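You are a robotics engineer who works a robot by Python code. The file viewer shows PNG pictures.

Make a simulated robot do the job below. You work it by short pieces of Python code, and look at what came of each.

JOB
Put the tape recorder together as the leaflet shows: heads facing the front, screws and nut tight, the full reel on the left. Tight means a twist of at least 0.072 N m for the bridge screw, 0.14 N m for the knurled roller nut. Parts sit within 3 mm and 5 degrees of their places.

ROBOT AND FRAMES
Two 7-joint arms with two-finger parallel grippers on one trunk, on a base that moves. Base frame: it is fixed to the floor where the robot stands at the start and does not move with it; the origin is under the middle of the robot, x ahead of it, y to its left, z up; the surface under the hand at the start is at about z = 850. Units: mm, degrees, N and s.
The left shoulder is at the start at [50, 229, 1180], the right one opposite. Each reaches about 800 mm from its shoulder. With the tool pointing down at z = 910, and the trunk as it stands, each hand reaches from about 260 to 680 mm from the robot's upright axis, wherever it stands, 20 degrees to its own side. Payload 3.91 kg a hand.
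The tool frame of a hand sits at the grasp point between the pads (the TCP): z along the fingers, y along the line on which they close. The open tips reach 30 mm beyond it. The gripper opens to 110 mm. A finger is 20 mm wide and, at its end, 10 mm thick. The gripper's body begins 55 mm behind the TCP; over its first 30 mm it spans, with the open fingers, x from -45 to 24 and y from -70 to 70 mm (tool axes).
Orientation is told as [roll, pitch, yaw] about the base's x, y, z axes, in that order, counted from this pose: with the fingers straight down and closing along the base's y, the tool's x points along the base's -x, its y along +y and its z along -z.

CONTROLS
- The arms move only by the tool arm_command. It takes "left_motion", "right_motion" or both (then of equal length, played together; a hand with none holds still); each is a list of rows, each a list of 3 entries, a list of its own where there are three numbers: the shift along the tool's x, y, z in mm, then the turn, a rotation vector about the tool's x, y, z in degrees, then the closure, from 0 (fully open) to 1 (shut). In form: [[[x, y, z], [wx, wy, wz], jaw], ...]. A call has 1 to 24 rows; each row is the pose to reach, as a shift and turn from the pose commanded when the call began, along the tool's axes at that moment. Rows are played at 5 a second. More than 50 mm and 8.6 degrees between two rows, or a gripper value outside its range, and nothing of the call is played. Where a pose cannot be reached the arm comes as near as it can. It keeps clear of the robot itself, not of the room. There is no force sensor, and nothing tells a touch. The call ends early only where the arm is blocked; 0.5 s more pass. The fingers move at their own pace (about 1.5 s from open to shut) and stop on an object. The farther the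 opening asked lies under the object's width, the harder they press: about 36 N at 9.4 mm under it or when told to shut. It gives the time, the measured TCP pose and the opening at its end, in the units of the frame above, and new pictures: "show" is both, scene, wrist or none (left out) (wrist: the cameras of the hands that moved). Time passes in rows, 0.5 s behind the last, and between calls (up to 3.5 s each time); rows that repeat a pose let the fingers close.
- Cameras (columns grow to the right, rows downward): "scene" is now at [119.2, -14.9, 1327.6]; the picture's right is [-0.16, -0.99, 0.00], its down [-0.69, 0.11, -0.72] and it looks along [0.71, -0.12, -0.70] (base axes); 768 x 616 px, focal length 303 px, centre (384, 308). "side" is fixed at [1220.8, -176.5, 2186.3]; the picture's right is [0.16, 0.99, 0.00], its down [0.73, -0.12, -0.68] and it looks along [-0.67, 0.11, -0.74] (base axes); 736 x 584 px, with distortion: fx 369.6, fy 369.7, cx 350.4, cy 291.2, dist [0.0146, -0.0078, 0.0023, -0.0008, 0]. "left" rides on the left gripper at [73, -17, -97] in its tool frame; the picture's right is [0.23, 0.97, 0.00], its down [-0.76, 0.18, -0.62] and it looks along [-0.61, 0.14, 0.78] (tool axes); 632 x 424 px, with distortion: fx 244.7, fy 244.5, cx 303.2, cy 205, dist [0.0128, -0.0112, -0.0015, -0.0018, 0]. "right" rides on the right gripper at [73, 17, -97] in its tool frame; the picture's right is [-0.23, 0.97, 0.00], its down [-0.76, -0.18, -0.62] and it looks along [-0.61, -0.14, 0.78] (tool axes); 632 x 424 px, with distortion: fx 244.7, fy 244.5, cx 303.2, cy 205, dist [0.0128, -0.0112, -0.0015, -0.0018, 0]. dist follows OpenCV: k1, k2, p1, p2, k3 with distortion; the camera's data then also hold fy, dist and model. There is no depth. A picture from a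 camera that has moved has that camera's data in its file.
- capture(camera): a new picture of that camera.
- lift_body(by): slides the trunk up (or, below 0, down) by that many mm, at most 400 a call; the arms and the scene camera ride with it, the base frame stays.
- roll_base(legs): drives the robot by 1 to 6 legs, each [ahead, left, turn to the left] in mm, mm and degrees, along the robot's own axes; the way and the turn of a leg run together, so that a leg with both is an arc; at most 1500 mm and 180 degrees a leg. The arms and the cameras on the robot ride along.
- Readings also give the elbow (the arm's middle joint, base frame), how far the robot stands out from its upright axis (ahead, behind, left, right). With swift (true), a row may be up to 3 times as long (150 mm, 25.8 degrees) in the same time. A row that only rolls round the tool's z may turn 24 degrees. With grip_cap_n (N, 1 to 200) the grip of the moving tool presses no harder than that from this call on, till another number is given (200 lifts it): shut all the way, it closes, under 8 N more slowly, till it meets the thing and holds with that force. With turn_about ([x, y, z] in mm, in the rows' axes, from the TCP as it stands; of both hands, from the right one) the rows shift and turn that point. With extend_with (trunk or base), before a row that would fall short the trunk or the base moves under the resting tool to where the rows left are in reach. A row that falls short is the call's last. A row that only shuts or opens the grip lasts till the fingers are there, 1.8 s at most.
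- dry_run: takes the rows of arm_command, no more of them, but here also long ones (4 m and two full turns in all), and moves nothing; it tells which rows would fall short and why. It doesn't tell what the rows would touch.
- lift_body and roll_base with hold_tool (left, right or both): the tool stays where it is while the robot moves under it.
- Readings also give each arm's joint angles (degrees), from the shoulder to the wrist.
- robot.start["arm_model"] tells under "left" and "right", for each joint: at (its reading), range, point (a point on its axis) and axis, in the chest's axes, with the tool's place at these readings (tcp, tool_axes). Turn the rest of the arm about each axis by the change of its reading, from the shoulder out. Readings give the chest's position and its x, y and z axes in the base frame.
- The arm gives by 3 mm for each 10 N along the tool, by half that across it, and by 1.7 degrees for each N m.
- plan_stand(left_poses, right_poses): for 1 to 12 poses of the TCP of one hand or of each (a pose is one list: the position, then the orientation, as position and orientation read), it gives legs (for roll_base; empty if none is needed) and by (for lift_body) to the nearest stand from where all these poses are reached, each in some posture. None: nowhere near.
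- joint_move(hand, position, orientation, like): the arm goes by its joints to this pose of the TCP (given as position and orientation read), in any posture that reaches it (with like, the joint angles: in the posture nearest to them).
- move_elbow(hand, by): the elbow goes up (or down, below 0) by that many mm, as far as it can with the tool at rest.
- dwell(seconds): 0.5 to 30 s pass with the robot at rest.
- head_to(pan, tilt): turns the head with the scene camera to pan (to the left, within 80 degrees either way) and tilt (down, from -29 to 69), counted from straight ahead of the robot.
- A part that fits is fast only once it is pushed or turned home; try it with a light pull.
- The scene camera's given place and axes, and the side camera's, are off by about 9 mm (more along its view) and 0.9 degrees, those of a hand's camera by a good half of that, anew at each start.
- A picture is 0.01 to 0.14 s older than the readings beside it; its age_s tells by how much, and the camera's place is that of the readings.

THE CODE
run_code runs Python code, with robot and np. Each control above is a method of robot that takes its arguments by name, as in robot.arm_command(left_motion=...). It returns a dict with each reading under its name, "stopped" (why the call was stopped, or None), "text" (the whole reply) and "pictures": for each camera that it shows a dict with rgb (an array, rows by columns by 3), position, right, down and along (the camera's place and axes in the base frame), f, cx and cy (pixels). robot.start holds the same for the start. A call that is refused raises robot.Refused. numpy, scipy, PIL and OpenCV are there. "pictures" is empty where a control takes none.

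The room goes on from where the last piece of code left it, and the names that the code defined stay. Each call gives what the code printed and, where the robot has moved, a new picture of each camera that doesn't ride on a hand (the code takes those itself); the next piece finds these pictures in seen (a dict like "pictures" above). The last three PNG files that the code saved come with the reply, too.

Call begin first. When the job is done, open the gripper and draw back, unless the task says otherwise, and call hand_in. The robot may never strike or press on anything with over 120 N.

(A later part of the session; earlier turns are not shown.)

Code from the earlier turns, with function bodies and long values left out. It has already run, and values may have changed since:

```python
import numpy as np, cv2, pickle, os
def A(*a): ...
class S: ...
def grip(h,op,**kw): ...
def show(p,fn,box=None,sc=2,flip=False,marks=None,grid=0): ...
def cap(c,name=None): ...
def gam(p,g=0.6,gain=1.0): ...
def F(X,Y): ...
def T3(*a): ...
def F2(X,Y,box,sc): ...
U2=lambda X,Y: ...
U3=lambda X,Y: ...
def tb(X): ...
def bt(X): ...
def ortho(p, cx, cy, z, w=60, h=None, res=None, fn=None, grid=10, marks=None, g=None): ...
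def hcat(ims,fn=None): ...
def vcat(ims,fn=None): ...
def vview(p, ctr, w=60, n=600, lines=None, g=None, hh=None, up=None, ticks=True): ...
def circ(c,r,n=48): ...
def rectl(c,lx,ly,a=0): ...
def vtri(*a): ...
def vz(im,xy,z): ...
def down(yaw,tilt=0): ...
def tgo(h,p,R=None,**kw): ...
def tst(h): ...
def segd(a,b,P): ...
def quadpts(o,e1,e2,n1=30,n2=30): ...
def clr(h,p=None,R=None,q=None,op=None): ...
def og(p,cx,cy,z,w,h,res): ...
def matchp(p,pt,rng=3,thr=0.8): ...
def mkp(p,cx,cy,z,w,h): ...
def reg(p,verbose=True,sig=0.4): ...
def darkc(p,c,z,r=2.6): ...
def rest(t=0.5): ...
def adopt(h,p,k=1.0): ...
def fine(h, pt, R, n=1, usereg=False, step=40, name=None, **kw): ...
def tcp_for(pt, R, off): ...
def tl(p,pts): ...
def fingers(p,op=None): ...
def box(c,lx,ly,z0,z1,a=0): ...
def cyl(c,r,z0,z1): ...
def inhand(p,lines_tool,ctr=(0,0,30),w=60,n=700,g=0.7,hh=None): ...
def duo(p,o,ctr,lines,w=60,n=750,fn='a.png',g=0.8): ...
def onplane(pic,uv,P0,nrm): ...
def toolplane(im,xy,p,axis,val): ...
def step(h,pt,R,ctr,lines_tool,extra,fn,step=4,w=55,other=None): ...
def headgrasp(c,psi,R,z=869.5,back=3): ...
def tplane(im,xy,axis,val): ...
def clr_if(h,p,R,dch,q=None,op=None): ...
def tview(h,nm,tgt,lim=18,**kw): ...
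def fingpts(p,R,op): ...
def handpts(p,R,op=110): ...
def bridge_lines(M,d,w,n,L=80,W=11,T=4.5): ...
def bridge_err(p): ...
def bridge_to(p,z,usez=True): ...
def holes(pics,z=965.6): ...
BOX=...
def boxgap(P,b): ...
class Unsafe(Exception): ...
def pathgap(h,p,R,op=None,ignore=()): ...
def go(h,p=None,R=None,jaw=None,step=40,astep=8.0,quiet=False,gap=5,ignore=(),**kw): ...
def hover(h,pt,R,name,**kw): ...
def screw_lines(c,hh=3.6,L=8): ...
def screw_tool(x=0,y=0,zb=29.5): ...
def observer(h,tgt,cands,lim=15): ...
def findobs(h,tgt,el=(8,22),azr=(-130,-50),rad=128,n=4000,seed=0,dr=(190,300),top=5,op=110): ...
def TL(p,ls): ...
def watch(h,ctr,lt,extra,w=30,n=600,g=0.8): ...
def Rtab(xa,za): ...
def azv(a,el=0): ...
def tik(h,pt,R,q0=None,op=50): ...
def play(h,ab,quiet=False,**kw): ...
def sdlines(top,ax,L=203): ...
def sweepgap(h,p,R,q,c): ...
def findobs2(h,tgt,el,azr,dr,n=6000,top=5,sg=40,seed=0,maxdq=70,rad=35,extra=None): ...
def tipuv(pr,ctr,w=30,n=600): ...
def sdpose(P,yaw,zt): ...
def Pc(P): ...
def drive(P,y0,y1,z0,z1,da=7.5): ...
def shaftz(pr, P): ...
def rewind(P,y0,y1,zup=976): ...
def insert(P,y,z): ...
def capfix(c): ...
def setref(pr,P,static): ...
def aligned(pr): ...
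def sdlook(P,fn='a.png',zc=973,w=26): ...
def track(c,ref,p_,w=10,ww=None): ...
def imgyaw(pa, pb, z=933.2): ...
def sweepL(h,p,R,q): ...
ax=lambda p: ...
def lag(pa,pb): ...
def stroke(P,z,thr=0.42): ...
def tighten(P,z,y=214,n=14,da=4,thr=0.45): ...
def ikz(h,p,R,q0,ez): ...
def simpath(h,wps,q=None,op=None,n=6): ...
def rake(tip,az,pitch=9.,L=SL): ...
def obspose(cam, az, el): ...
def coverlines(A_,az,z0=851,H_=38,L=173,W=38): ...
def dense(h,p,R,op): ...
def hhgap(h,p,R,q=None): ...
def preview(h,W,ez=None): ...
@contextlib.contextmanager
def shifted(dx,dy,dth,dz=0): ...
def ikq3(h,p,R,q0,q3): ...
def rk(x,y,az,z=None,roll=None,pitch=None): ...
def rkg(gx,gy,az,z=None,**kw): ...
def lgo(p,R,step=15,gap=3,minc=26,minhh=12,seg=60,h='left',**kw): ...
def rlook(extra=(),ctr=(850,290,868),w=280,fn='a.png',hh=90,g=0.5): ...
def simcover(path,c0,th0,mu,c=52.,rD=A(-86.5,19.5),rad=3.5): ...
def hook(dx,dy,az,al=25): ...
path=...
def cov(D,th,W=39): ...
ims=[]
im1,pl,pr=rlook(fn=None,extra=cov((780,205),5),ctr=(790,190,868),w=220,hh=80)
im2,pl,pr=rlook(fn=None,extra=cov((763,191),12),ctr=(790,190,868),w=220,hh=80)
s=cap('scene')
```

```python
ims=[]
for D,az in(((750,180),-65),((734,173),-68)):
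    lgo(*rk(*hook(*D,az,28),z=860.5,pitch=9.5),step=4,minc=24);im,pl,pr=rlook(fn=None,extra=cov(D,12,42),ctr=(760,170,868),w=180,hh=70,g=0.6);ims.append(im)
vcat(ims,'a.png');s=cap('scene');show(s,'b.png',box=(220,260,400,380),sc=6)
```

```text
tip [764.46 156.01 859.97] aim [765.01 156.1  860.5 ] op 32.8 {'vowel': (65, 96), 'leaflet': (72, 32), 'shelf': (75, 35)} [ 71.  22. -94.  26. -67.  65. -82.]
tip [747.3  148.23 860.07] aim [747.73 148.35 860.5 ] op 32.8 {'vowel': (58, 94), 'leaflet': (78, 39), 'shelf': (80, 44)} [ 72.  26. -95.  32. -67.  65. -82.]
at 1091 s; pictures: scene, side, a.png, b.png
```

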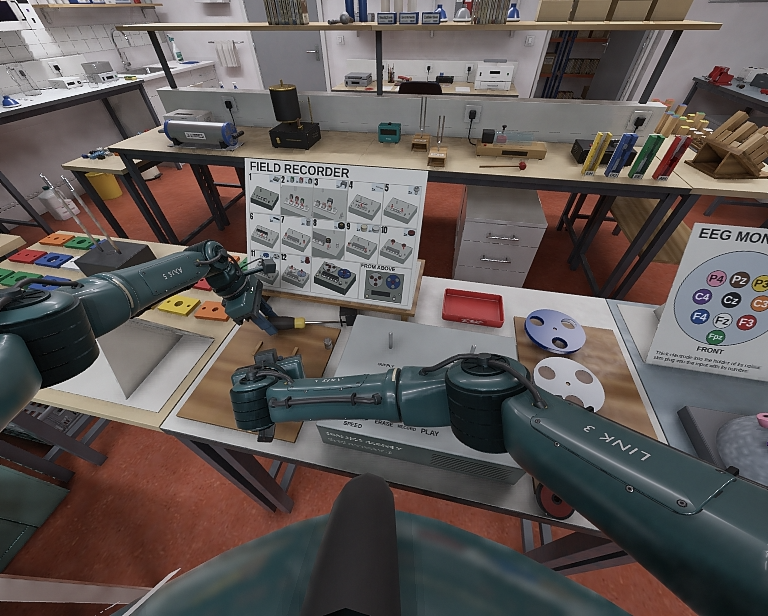

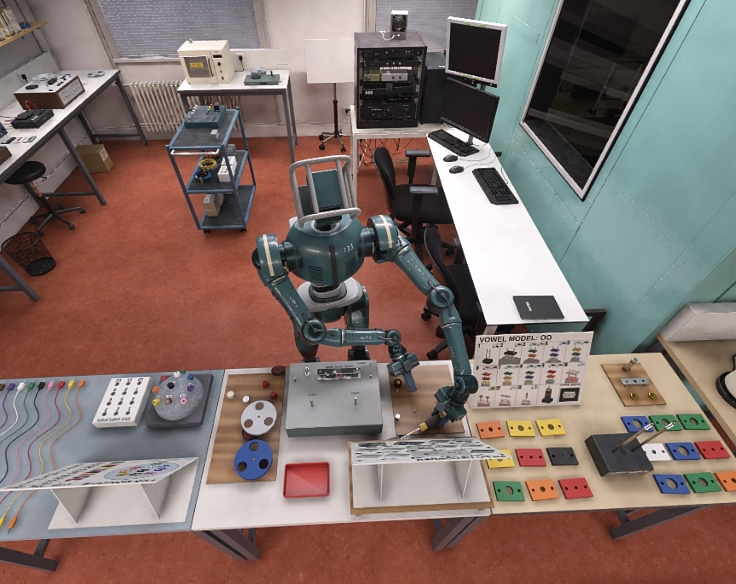

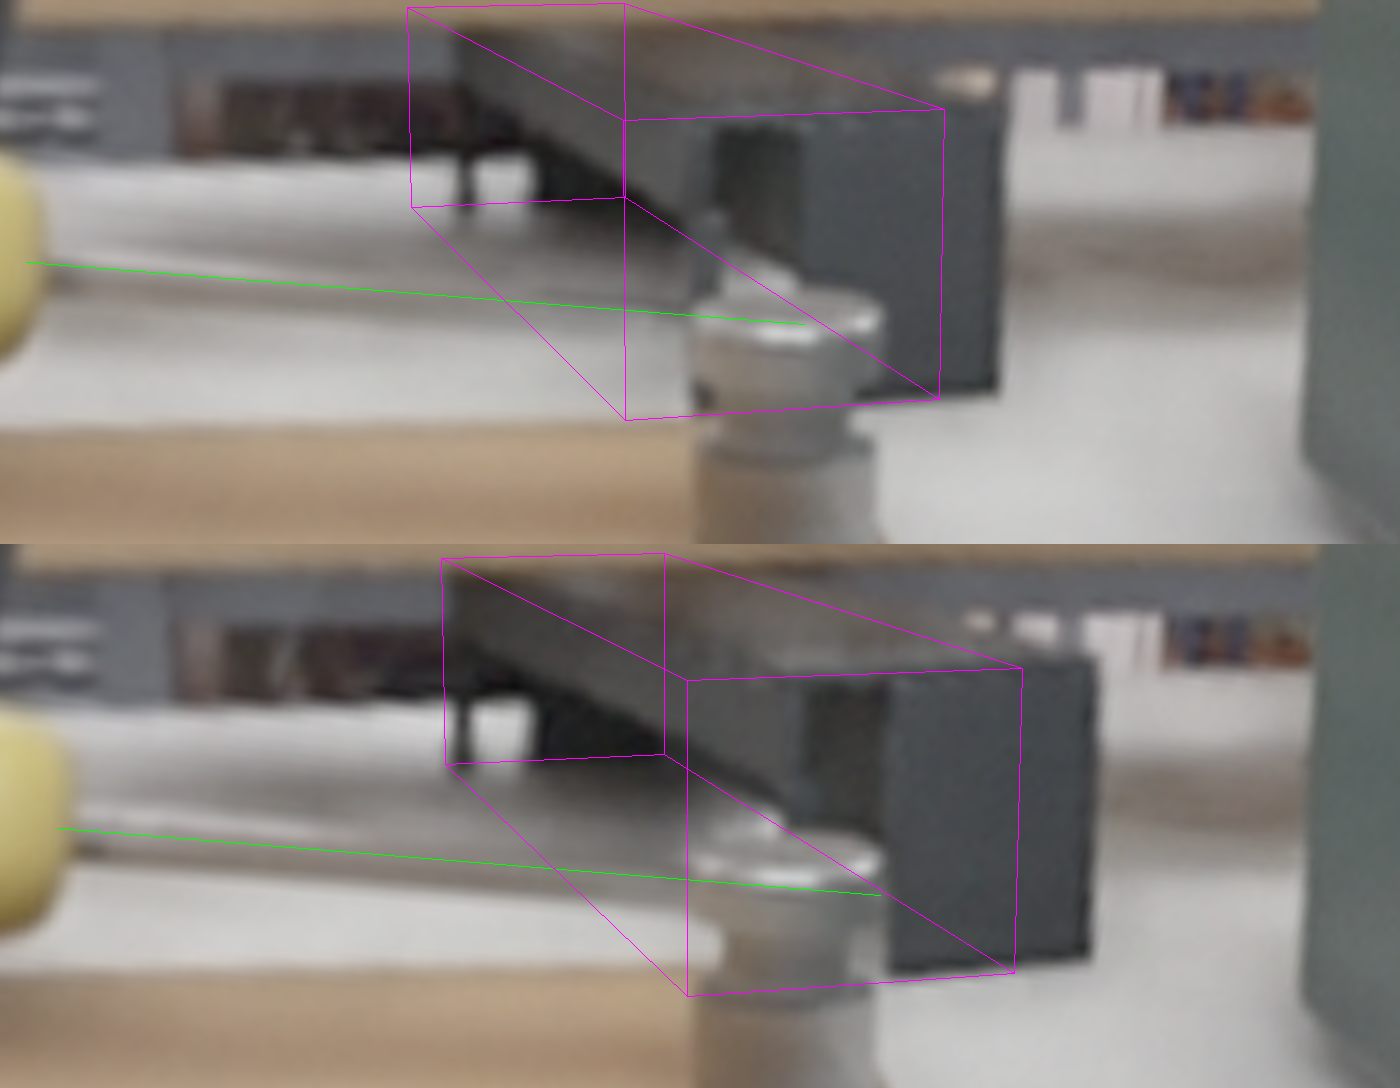

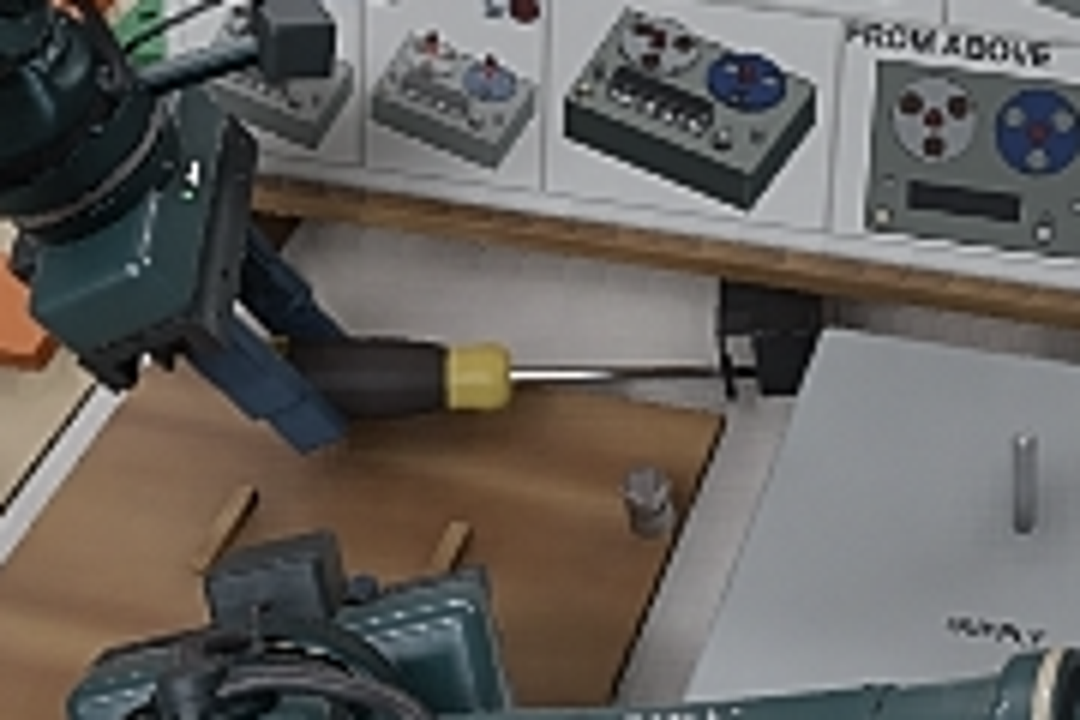

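```python
ims=[]
lgo(*rk(*hook(738,163,-68,27),z=864.5,pitch=9),step=3,minc=24)
for D,az in(((725,155),-72),((713,150),-74)):
    lgo(*rk(*hook(*D,az,26),z=864.5,pitch=9),step=3,minc=24);im,pl,pr=rlook(fn=None,extra=cov(D,16,42),ctr=(740,150,868),w=180,hh=70,g=0.6);ims.append(im)
vcat(ims,'a.png');s=cap('scene');show(s,'b.png',box=(220,260,400,380),sc=6)
```

```text
tip [736.21 130.93 862.97] aim [736.36 131.35 864.5 ] op 32.8 {'vowel': (65, 99), 'leaflet': (76, 38), 'shelf': (79, 44)} [ 72.  24. -94.  32. -67.  66. -85.]
tip [723.8  125.71 864.59] aim [723.53 125.97 864.5 ] op 32.8 {'vowel': (60, 98), 'leaflet': (82, 44), 'shelf': (84, 47)} [ 72.  26. -95.  36. -68.  66. -85.]
at 1095 s; pictures: scene, side, a.png, b.png
```

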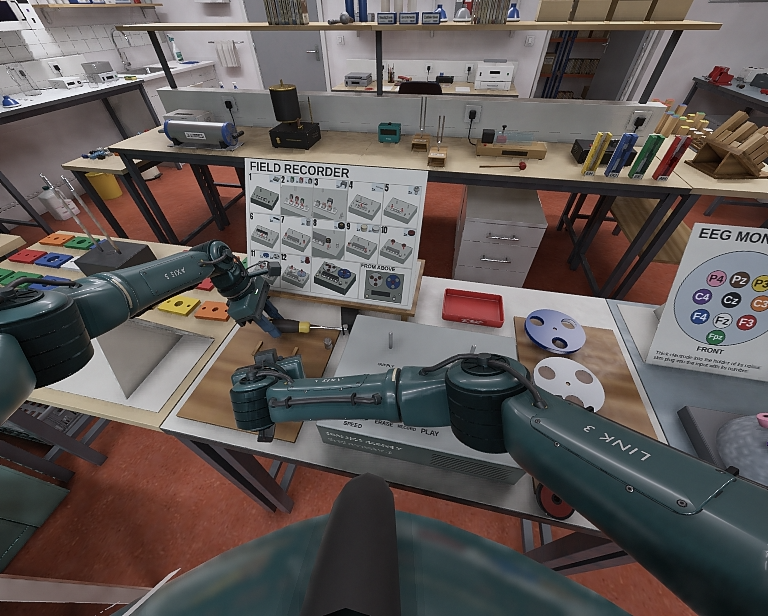

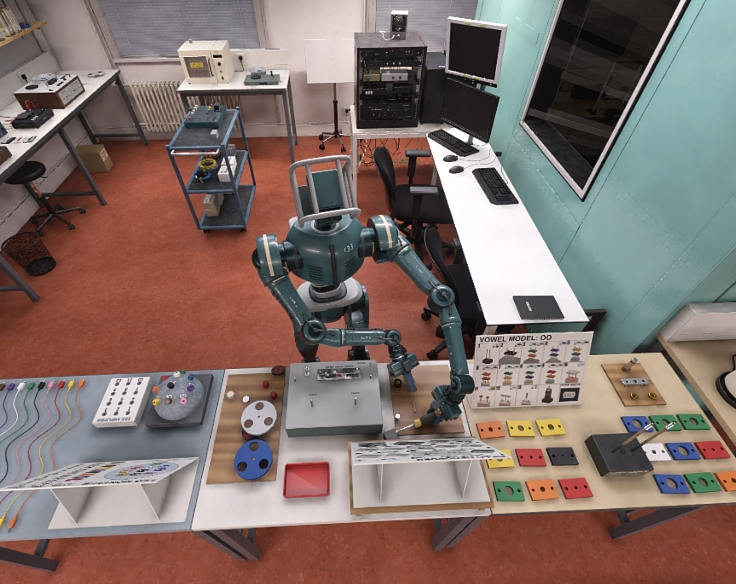

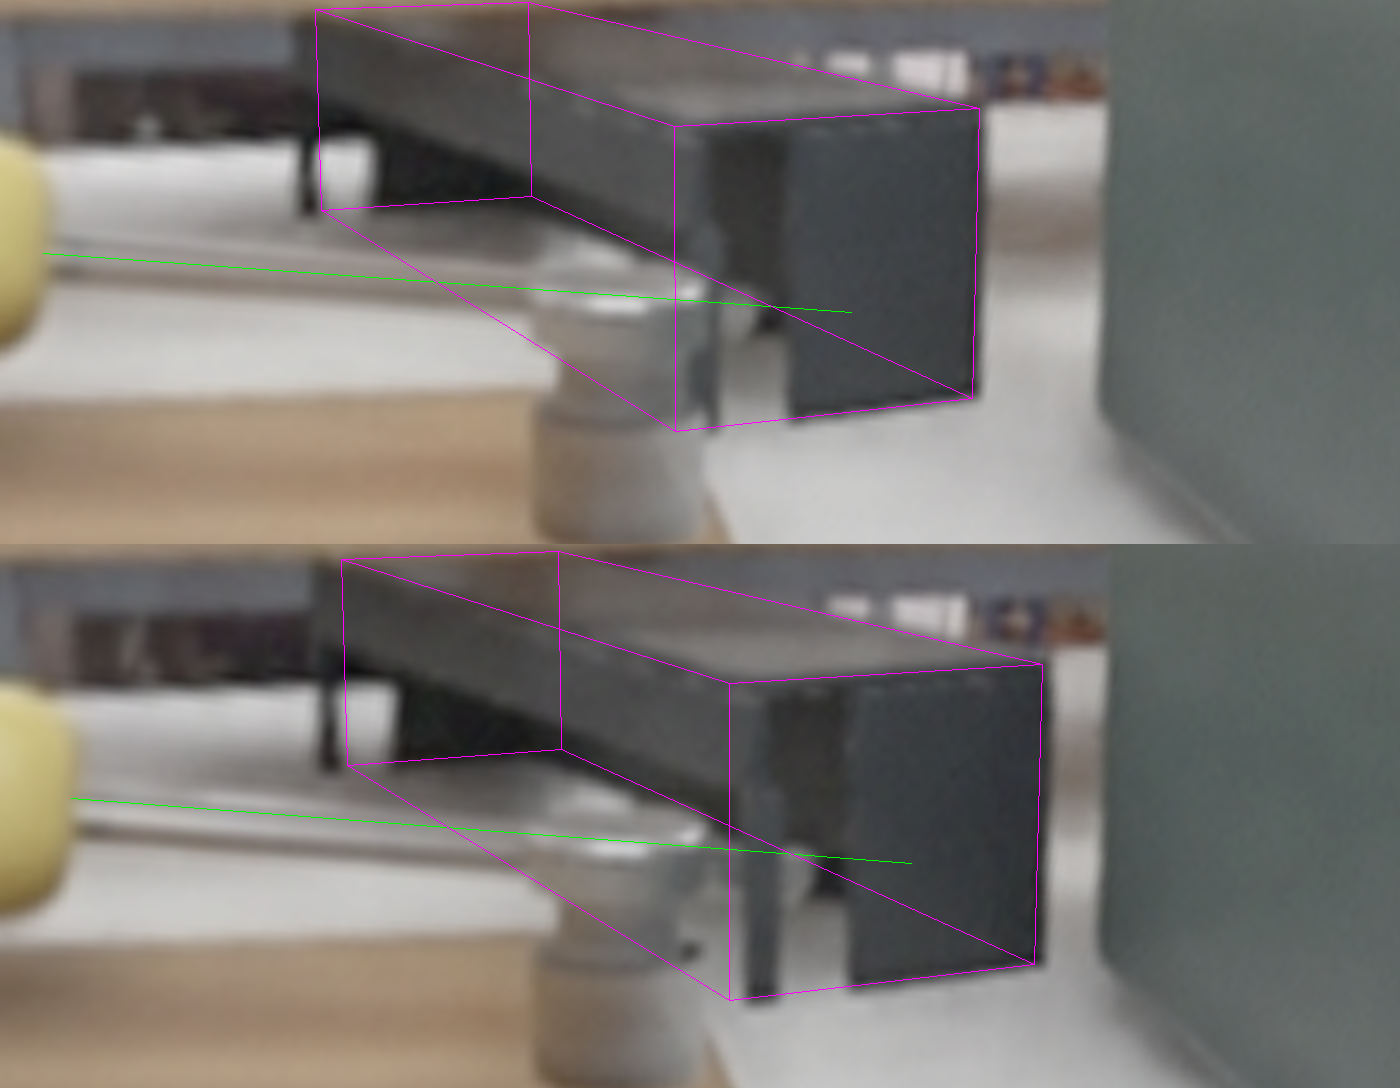

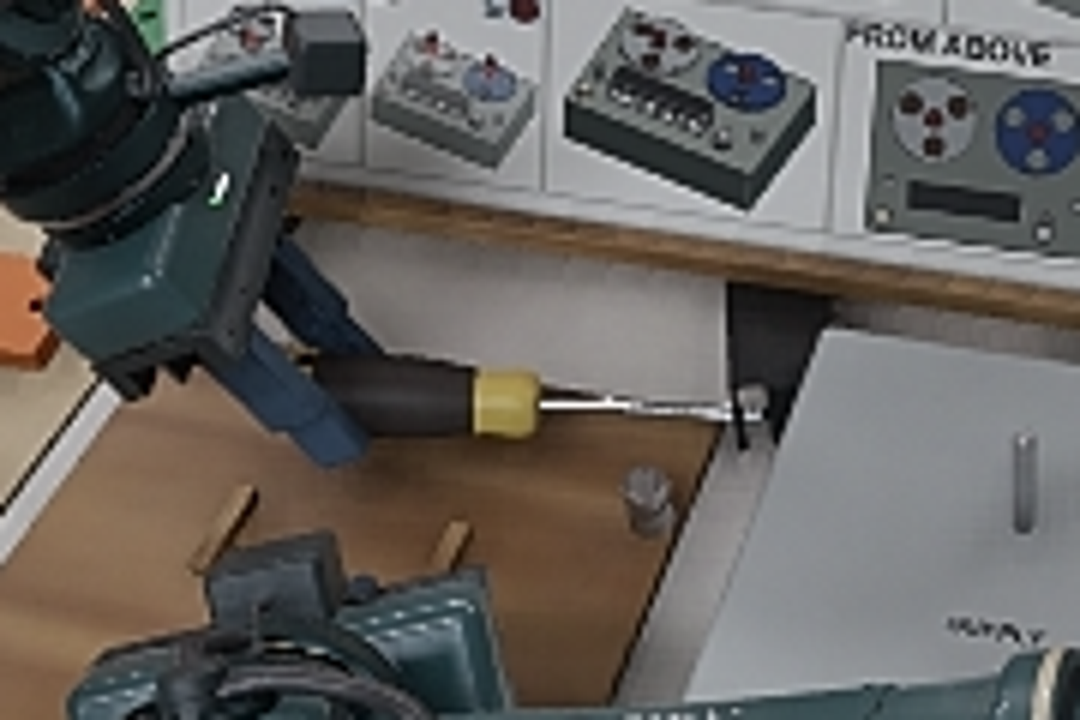

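```python
lgo(*rk(*hook(715.5,150.7,-74,26),z=864.5,pitch=9),step=3,minc=24)
lgo(*rk(*hook(715.5,150.7,-74,-14),z=866,pitch=9),step=6,minc=24)
rest();plA=cap('left','leg1')
BOX['cover']=(708,885,106,200,890)
grip('right',100,quiet=True)
lgo(*rkg(655,330,-55,869),step=12,minc=24,ignore=('cover',))
rest();plB=cap('left','leg2');prB=cap('right')
lgo(*rkg(655,335,-25,869),step=12,minc=24,ignore=('cover',))
rest();plC=cap('left','leg3')
leg=[np.array([[790,390,851],[769,390,851],[769,403,851]])]
hcat([ortho(p_,765,392,851,w=50,h=50,res=0.11,marks=leg,g=0.7) for p_ in(plA,plB,plC)],'a.png')
im,pl,pr=rlook(extra=cov((712,148),17.5,41)+cyl([850,379],8.5,851,875)+[np.array([[960,390,851],[769,390,851],[769,390,898]])],fn='b.png',ctr=(800,260,868),w=380,hh=100)
```

```text
elbow up [  79.   26. -122.   32.  -40.   63.  -95.]
tip [815.79 259.44 868.68] aim [815.84 260.   869.  ] op 32.8 {'vowel': (32, 45), 'leaflet': (123, 87), 'shelf': (121, 82)} [  87.   40. -126.   66.  -65.   34.  -22.]
at 1104 s; pictures: scene, side, a.png, b.png
```

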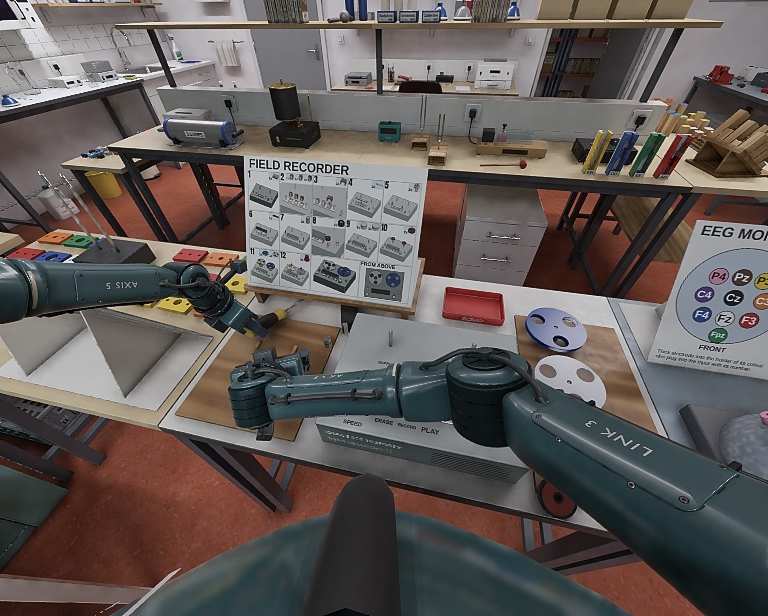

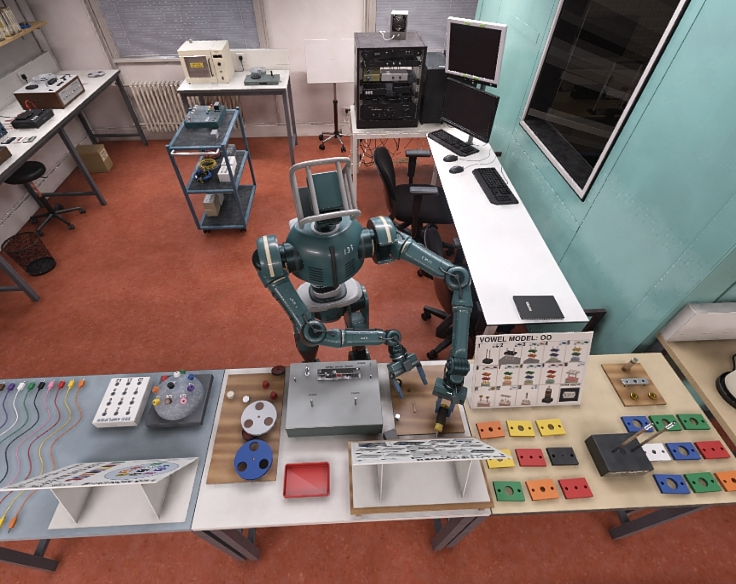

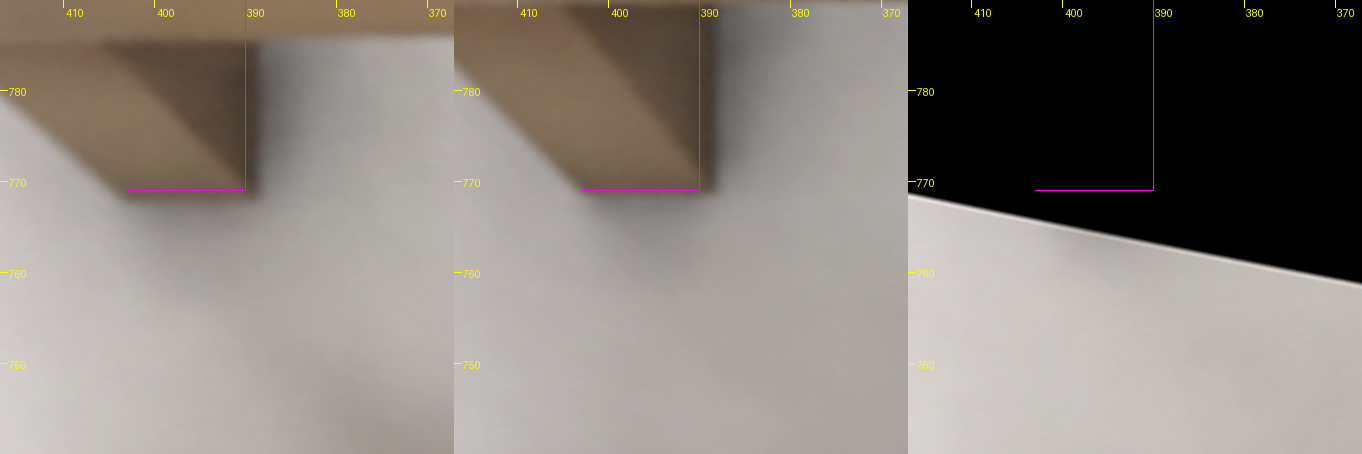

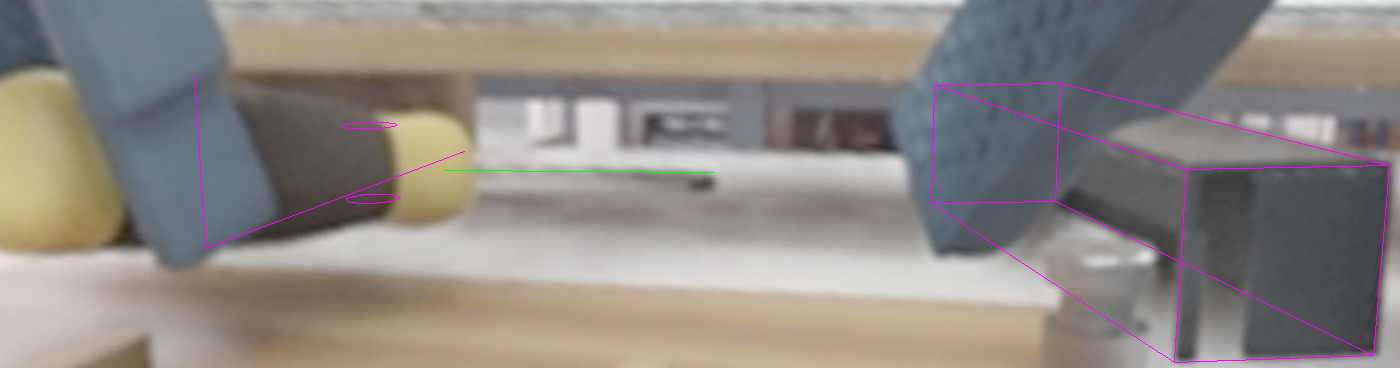

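```python
GL=lambda x,y:cyl([x,y],8.6,851,874)
WALL=[np.array([[960,388.3,851],[768.5,388.3,851],[768.5,388.3,898]])]
W=[rkg(652,330,8,868),rk(830,375,8,866),rk(836,385,8,863),rk(870,387,8,859.5)]
preview('left',W)
lgo(*W[0],step=10,minc=24,ignore=('cover',));lgo(*W[1],step=8,minc=24);lgo(*rk(834,384,8,863.5),step=5,minc=24,gap=2)
im,pl,pr=rlook(extra=GL(850,379)+WALL,ctr=(840,372,866),w=120,hh=60)
show(pl,'b.png',sc=1.5)
```

```text
[646. 329. 907.] [  93.   36. -135.   75.  -93.   31.   43.] 0.0 {'vowel': (66, 58)} hh 39 {'table': 17, 'boardL': 11, 'rests': 10}
[648. 349. 905.] [  91.   37. -134.   72.  -89.   31.   36.] 0.0 {'vowel': (51, 38), 'shelf': (123, 89)} hh 46 {'table': 15, 'boardL': 9, 'rests': 8}
[654. 359. 902.] [  89.   37. -132.   68.  -86.   31.   31.] 0.0 {'vowel': (45, 28), 'shelf': (117, 84)} hh 50 {'table': 12, 'boardL': 7, 'rests': 5, 'shelf': 14}
[688. 361. 899.] [  84.   32. -126.   55.  -79.   35.   21.] 0.0 {'vowel': (53, 38), 'leaflet': (88, 60), 'shelf': (87, 53)} hh 79 {'table': 8, 'boardL': 6, 'rests': 5, 'shelf': 8}
tip [832.86 383.42 862.33] aim [834.  384.  863.5] op 32.8 {'vowel': (39, 30), 'shelf': (120, 88)} [  84.   40. -122.   69.  -95.   36.   33.]
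at 1110 s; pictures: scene, side, a.png, b.png
```

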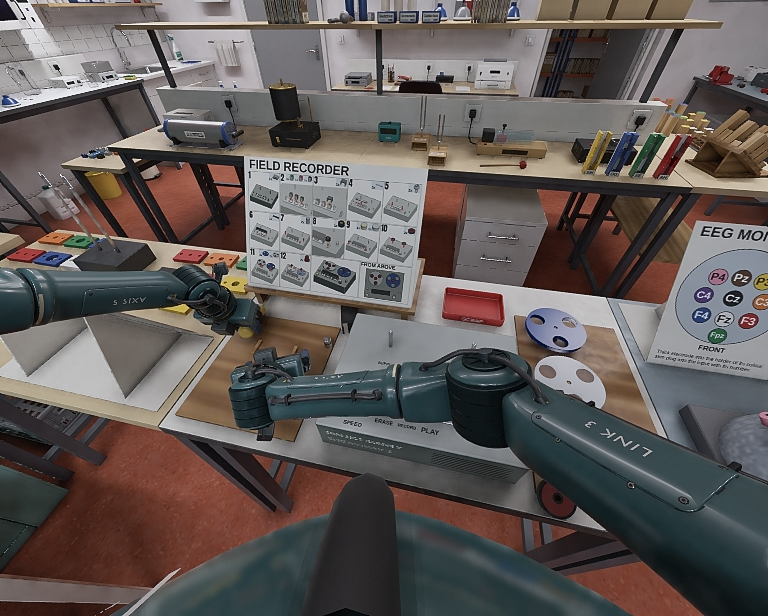

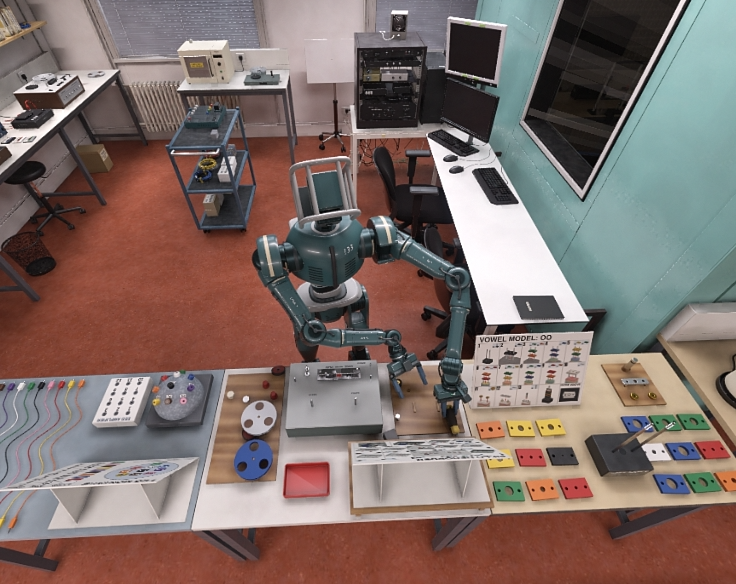

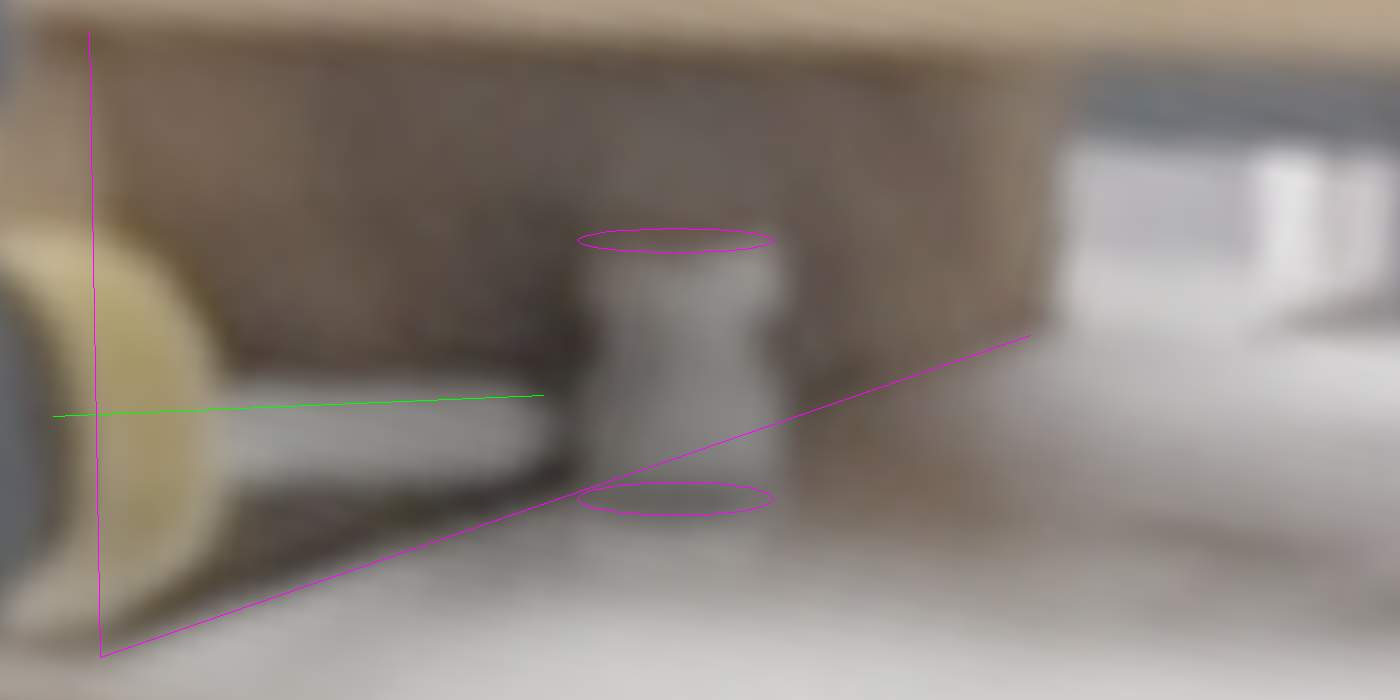

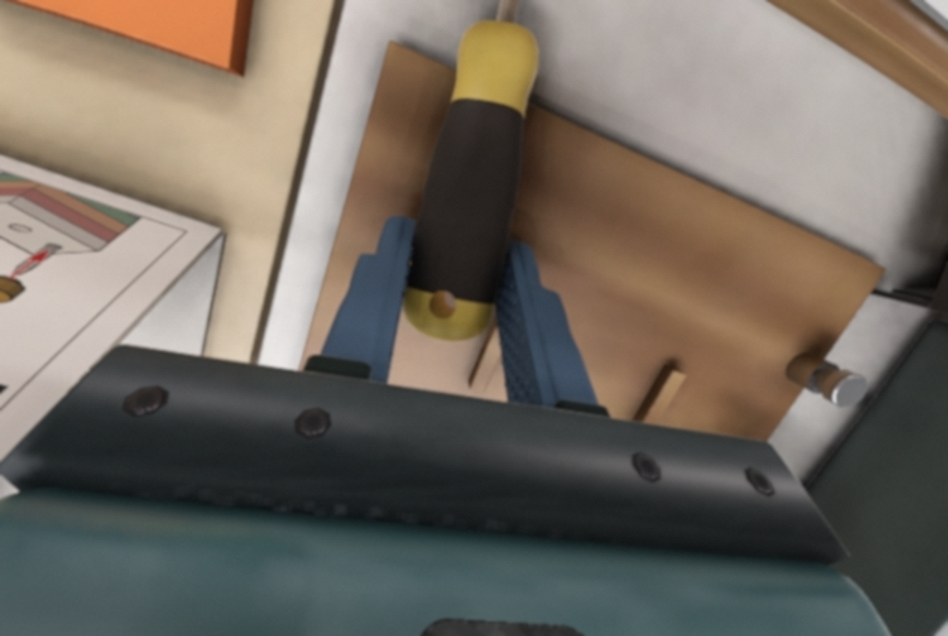

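```python
ims=[]
lgo(*rk(836,387.8,8,861.5),step=2,minc=24,gap=None)
for x in(848,858,870):
    lgo(*rk(x,387.8,8,861.5),step=2,minc=24,gap=None)
    im,pl,pr=rlook(extra=GL(850,379),ctr=(840,372,866),w=120,hh=36,fn=None);ims.append(im)
vcat(ims,'a.png')
```

```text
tip [846.88 385.6  861.49] aim [848.  387.8 861.5] op 32.8 {'vowel': (40, 28), 'leaflet': (109, 81), 'shelf': (107, 74)} [  83.   38. -120.   64.  -91.   37.   27.]
tip [858.59 385.39 861.24] aim [858.  387.8 861.5] op 32.8 {'vowel': (42, 31), 'leaflet': (100, 72), 'shelf': (98, 64)} [  82.   36. -118.   60.  -89.   38.   24.]
tip [869.43 385.5  861.07] aim [870.  387.8 861.5] op 32.8 {'vowel': (46, 38), 'leaflet': (89, 60), 'shelf': (88, 53)} [  80.   34. -117.   56.  -86.   38.   21.]
at 1117 s; pictures: scene, side, a.png
```

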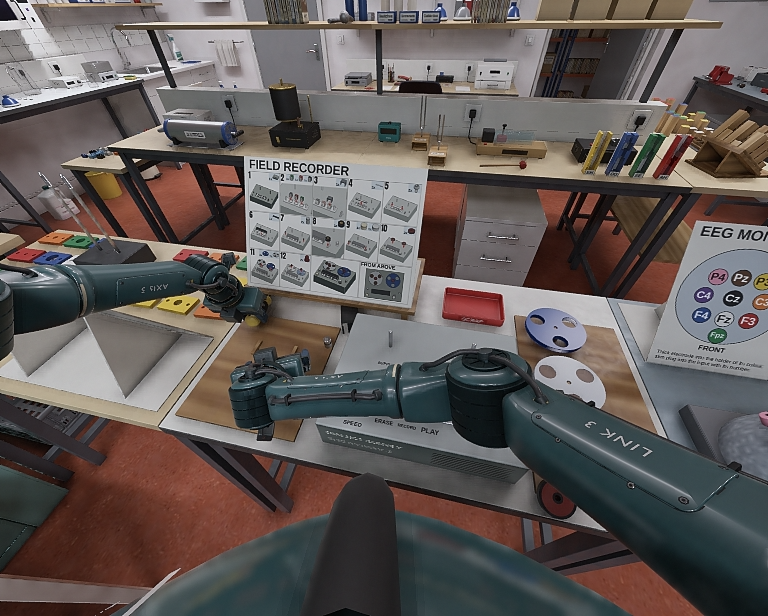

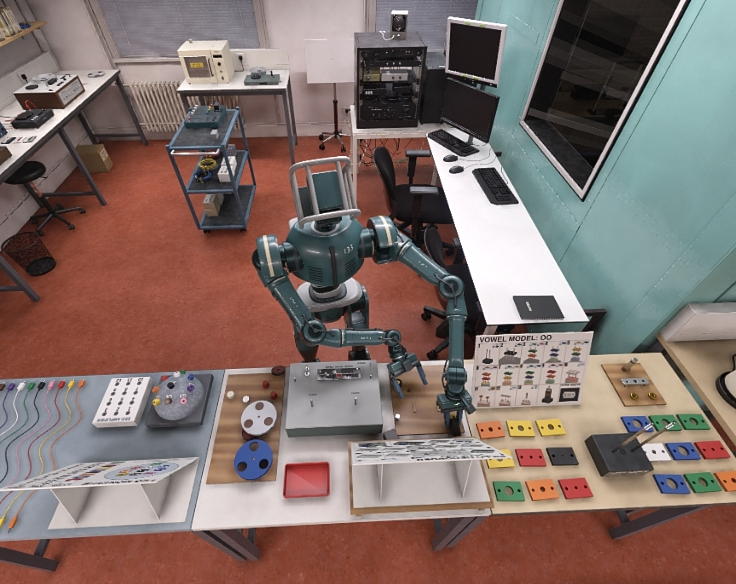

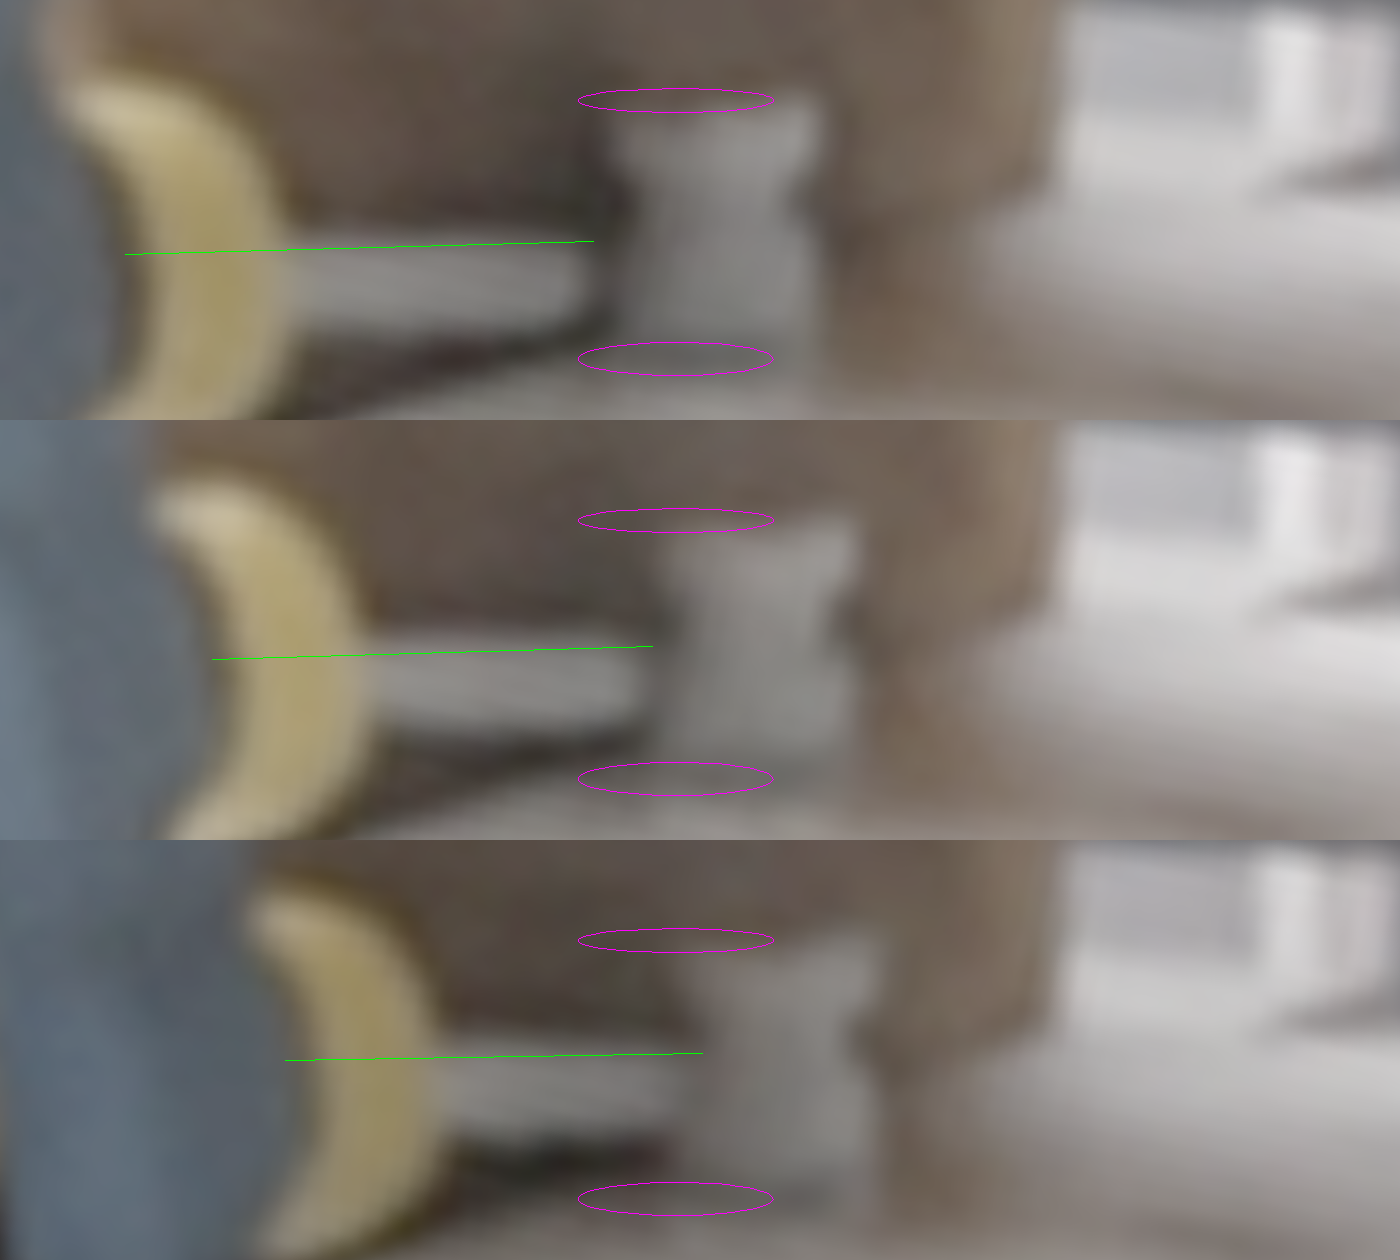

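```python
def gh(gx,gy,az,al=27):
    t=azv(az);return (gx+t[0]*al-t[1]*11.4,gy+t[1]*al+t[0]*11.4,az)
# guide path as the integral curve of the stick's normal
g=A(854.5,371.5);GPATH=[]
for a0,a1,s in((8,3,10),(3,-4,16),(-4,-14,20),(-14,-24,22),(-24,-33,24),(-33,-42,26),(-42,-50,26),(-50,-57,26),(-57,-63,24),(-63,-67,20)):
    g=g+azv((a0+a1)/2-90)[:2]*s;GPATH.append((g[0],g[1],a1))
for gp in GPATH:
    t=gh(*gp);print(np.round(gp),'y at leg',round(t[1]+(769-t[0])*np.tan(np.radians(t[2]))))
preview('left',[rk(*gh(*gp),z=861.5) for gp in GPATH])
```

```text
[855. 362.   3.] y at leg 368
[855. 346.  -4.] y at leg 363
[852. 326. -14.] y at leg 358
[845. 305. -24.] y at leg 351
[834. 284. -33.] y at leg 339
[818. 263. -42.] y at leg 323
[799. 245. -50.] y at leg 299
[778. 230. -57.] y at leg 265
[757. 218. -63.] y at leg 220
[739. 209. -67.] y at leg 168
[698. 365. 901.] [  78.   32. -113.   50.  -82.   40.   10.] 0.0 {'vowel': (46, 46), 'leaflet': (80, 52), 'shelf': (80, 45)} hh 84 {'table': 10, 'boardL': 8, 'rests': 19, 'shelf': 6}
[700. 368. 901.] [  77.   32. -110.   47.  -78.   41.   -4.] 0.0 {'vowel': (40, 52), 'leaflet': (79, 50), 'shelf': (79, 43)} hh 79 {'table': 10, 'boardL': 8, 'shelf': 8}
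[703. 375. 901.] [  74.   31. -104.   40.  -72.   45.  -23.] 0.0 {'vowel': (34, 65), 'leaflet': (75, 42), 'shelf': (76, 36)} hh 78 {'table': 10, 'boardL': 8, 'shelf': 6}
[707. 379. 901.] [ 72.  27. -99.  29. -68.  51. -43.] 0.0 {'vowel': (36, 72), 'leaflet': (70, 34), 'shelf': (72, 28)} hh 82 {'table': 10, 'boardL': 8, 'leaflet': 20, 'shelf': 5}
[708. 379. 901.] [ 70.  21. -94.  15. -64.  57. -61.] 0.0 {'vowel': (49, 74), 'leaflet': (66, 29), 'shelf': (68, 22)} hh 88 {'table': 10, 'boardL': 8, 'leaflet': 20, 'shelf': 5}
[709. 377. 901.] [ 70.  17. -92.   8. -63.  62. -74.] 6.6 {'vowel': (55, 74), 'leaflet': (68, 29), 'shelf': (71, 23)} hh 88 {'table': 10, 'boardL': 8, 'shelf': 6}
[707. 373. 901.] [ 70.  17. -91.   8. -63.  65. -82.] 11.2 {'vowel': (55, 71), 'leaflet': (71, 31), 'shelf': (73, 26)} hh 89 {'table': 10, 'boardL': 8, 'shelf': 10}
[702. 367. 901.] [ 70.  17. -90.   8. -63.  67. -88.] 12.6 {'vowel': (56, 68), 'leaflet': (73, 35), 'shelf': (75, 31)} hh 89 {'table': 10, 'boardL': 7, 'cover': 13, 'shelf': 9}
[696. 363. 901.] [ 70.  17. -90.   8. -64.  69. -94.] 12.4 {'vowel': (57, 62), 'leaflet': (75, 37), 'shelf': (77, 36)} hh 89 {'table': 10, 'boardL': 4, 'rests': 15, 'cover': -1, 'shelf': 18}
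[689. 358. 901.] [ 70.  17. -89.   8. -65.  71. -97.] 9.0 {'vowel': (57, 57), 'leaflet': (77, 38), 'shelf': (78, 41)} hh 88 {'table': 10, 'boardL': 4, 'rests': 6, 'cover': -11}
at 1117 s; pictures: none, as the robot has not moved
```

```python
ROLLS=[0,0,0,2,4,7,8,8,8,8];PITS=[7.5,7.5,7.5,7.5,7.5,7.8,8.2,8.6,9,9]
WG=[rk(*gh(*gp),z=861.5,roll=r_,pitch=pi_) for gp,r_,pi_ in zip(GPATH,ROLLS,PITS)]
preview('left',WG)
ims=[]
for i in range(4):
    lgo(*WG[i],step=3,minc=24,gap=2)
    im,pl,pr=rlook(extra=GL(*GPATH[i][:2]),ctr=(845,330,866),w=160,hh=36,fn=None);ims.append(im)
vcat(ims,'a.png')
```

```text
[698. 365. 901.] [  78.   32. -113.   50.  -82.   40.   10.] 0.0 {'vowel': (46, 46), 'leaflet': (80, 52), 'shelf': (80, 45)} hh 84 {'table': 10, 'boardL': 8, 'rests': 19, 'shelf': 6}
[700. 368. 901.] [  77.   32. -110.   47.  -78.   41.   -4.] 0.0 {'vowel': (40, 52), 'leaflet': (79, 50), 'shelf': (79, 43)} hh 79 {'table': 10, 'boardL': 8, 'shelf': 8}
[703. 375. 901.] [  74.   31. -104.   40.  -72.   45.  -23.] 0.0 {'vowel': (34, 65), 'leaflet': (75, 42), 'shelf': (76, 36)} hh 78 {'table': 10, 'boardL': 8, 'shelf': 6}
[706. 379. 901.] [  72.   29. -100.   33.  -70.   48.  -40.] 0.0 {'vowel': (35, 72), 'leaflet': (71, 34), 'shelf': (73, 28)} hh 80 {'table': 10, 'boardL': 8, 'leaflet': 19, 'shelf': 5}
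[708. 378. 901.] [ 72.  27. -98.  30. -68.  50. -53.] 0.0 {'vowel': (37, 74), 'leaflet': (69, 29), 'shelf': (71, 22)} hh 84 {'table': 10, 'boardL': 8, 'leaflet': 19, 'shelf': 5}
[708. 375. 902.] [ 71.  27. -97.  30. -68.  51. -63.] 0.0 {'vowel': (36, 75), 'leaflet': (70, 25), 'shelf': (71, 19)} hh 89 {'table': 10, 'boardL': 8, 'leaflet': 19, 'shelf': 6}
[706. 371. 903.] [ 71.  27. -96.  28. -67.  53. -73.] 0.0 {'vowel': (37, 72), 'leaflet': (70, 24), 'shelf': (72, 19)} hh 91 {'table': 10, 'boardL': 8, 'shelf': 7}
[701. 366. 904.] [ 71.  27. -95.  28. -66.  56. -80.] 0.0 {'vowel': (38, 67), 'leaflet': (73, 28), 'shelf': (75, 23)} hh 90 {'table': 10, 'boardL': 8, 'cover': 13, 'shelf': 7}
[695. 361. 905.] [ 71.  27. -94.  29. -66.  58. -86.] 0.0 {'vowel': (36, 61), 'leaflet': (76, 32), 'shelf': (78, 28)} hh 86 {'table': 10, 'boardL': 6, 'rests': 17, 'cover': -1, 'shelf': 15}
[687. 356. 905.] [ 71.  29. -94.  33. -67.  58. -88.] 0.0 {'vowel': (31, 57), 'leaflet': (82, 40), 'shelf': (83, 36)} hh 80 {'table': 10, 'boardL': 6, 'rests': 9, 'cover': -11}
tip [881.35 374.78 860.39] aim [881.82 374.34 861.5 ] op 32.8 {'vowel': (47, 46), 'leaflet': (80, 52), 'shelf': (80, 45)} [  78.   32. -114.   50.  -82.   40.   10.]
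tip [882.38 355.45 861.29] aim [883.05 355.04 861.5 ] op 32.8 {'vowel': (40, 52), 'leaflet': (79, 51), 'shelf': (79, 44)} [  77.   32. -110.   47.  -78.   41.   -3.]
tip [879.99 330.09 861.24] aim [881.15 330.32 861.5 ] op 32.8 {'vowel': (33, 64), 'leaflet': (76, 44), 'shelf': (76, 37)} [  74.   31. -104.   40.  -73.   45.  -23.]
tip [875.08 304.26 861.49] aim [874.33 304.42 861.5 ] op 32.8 {'vowel': (34, 72), 'leaflet': (71, 34), 'shelf': (73, 28)} [  72.   29. -100.   34.  -70.   48.  -40.]
at 1123 s; pictures: scene, side, a.png
```

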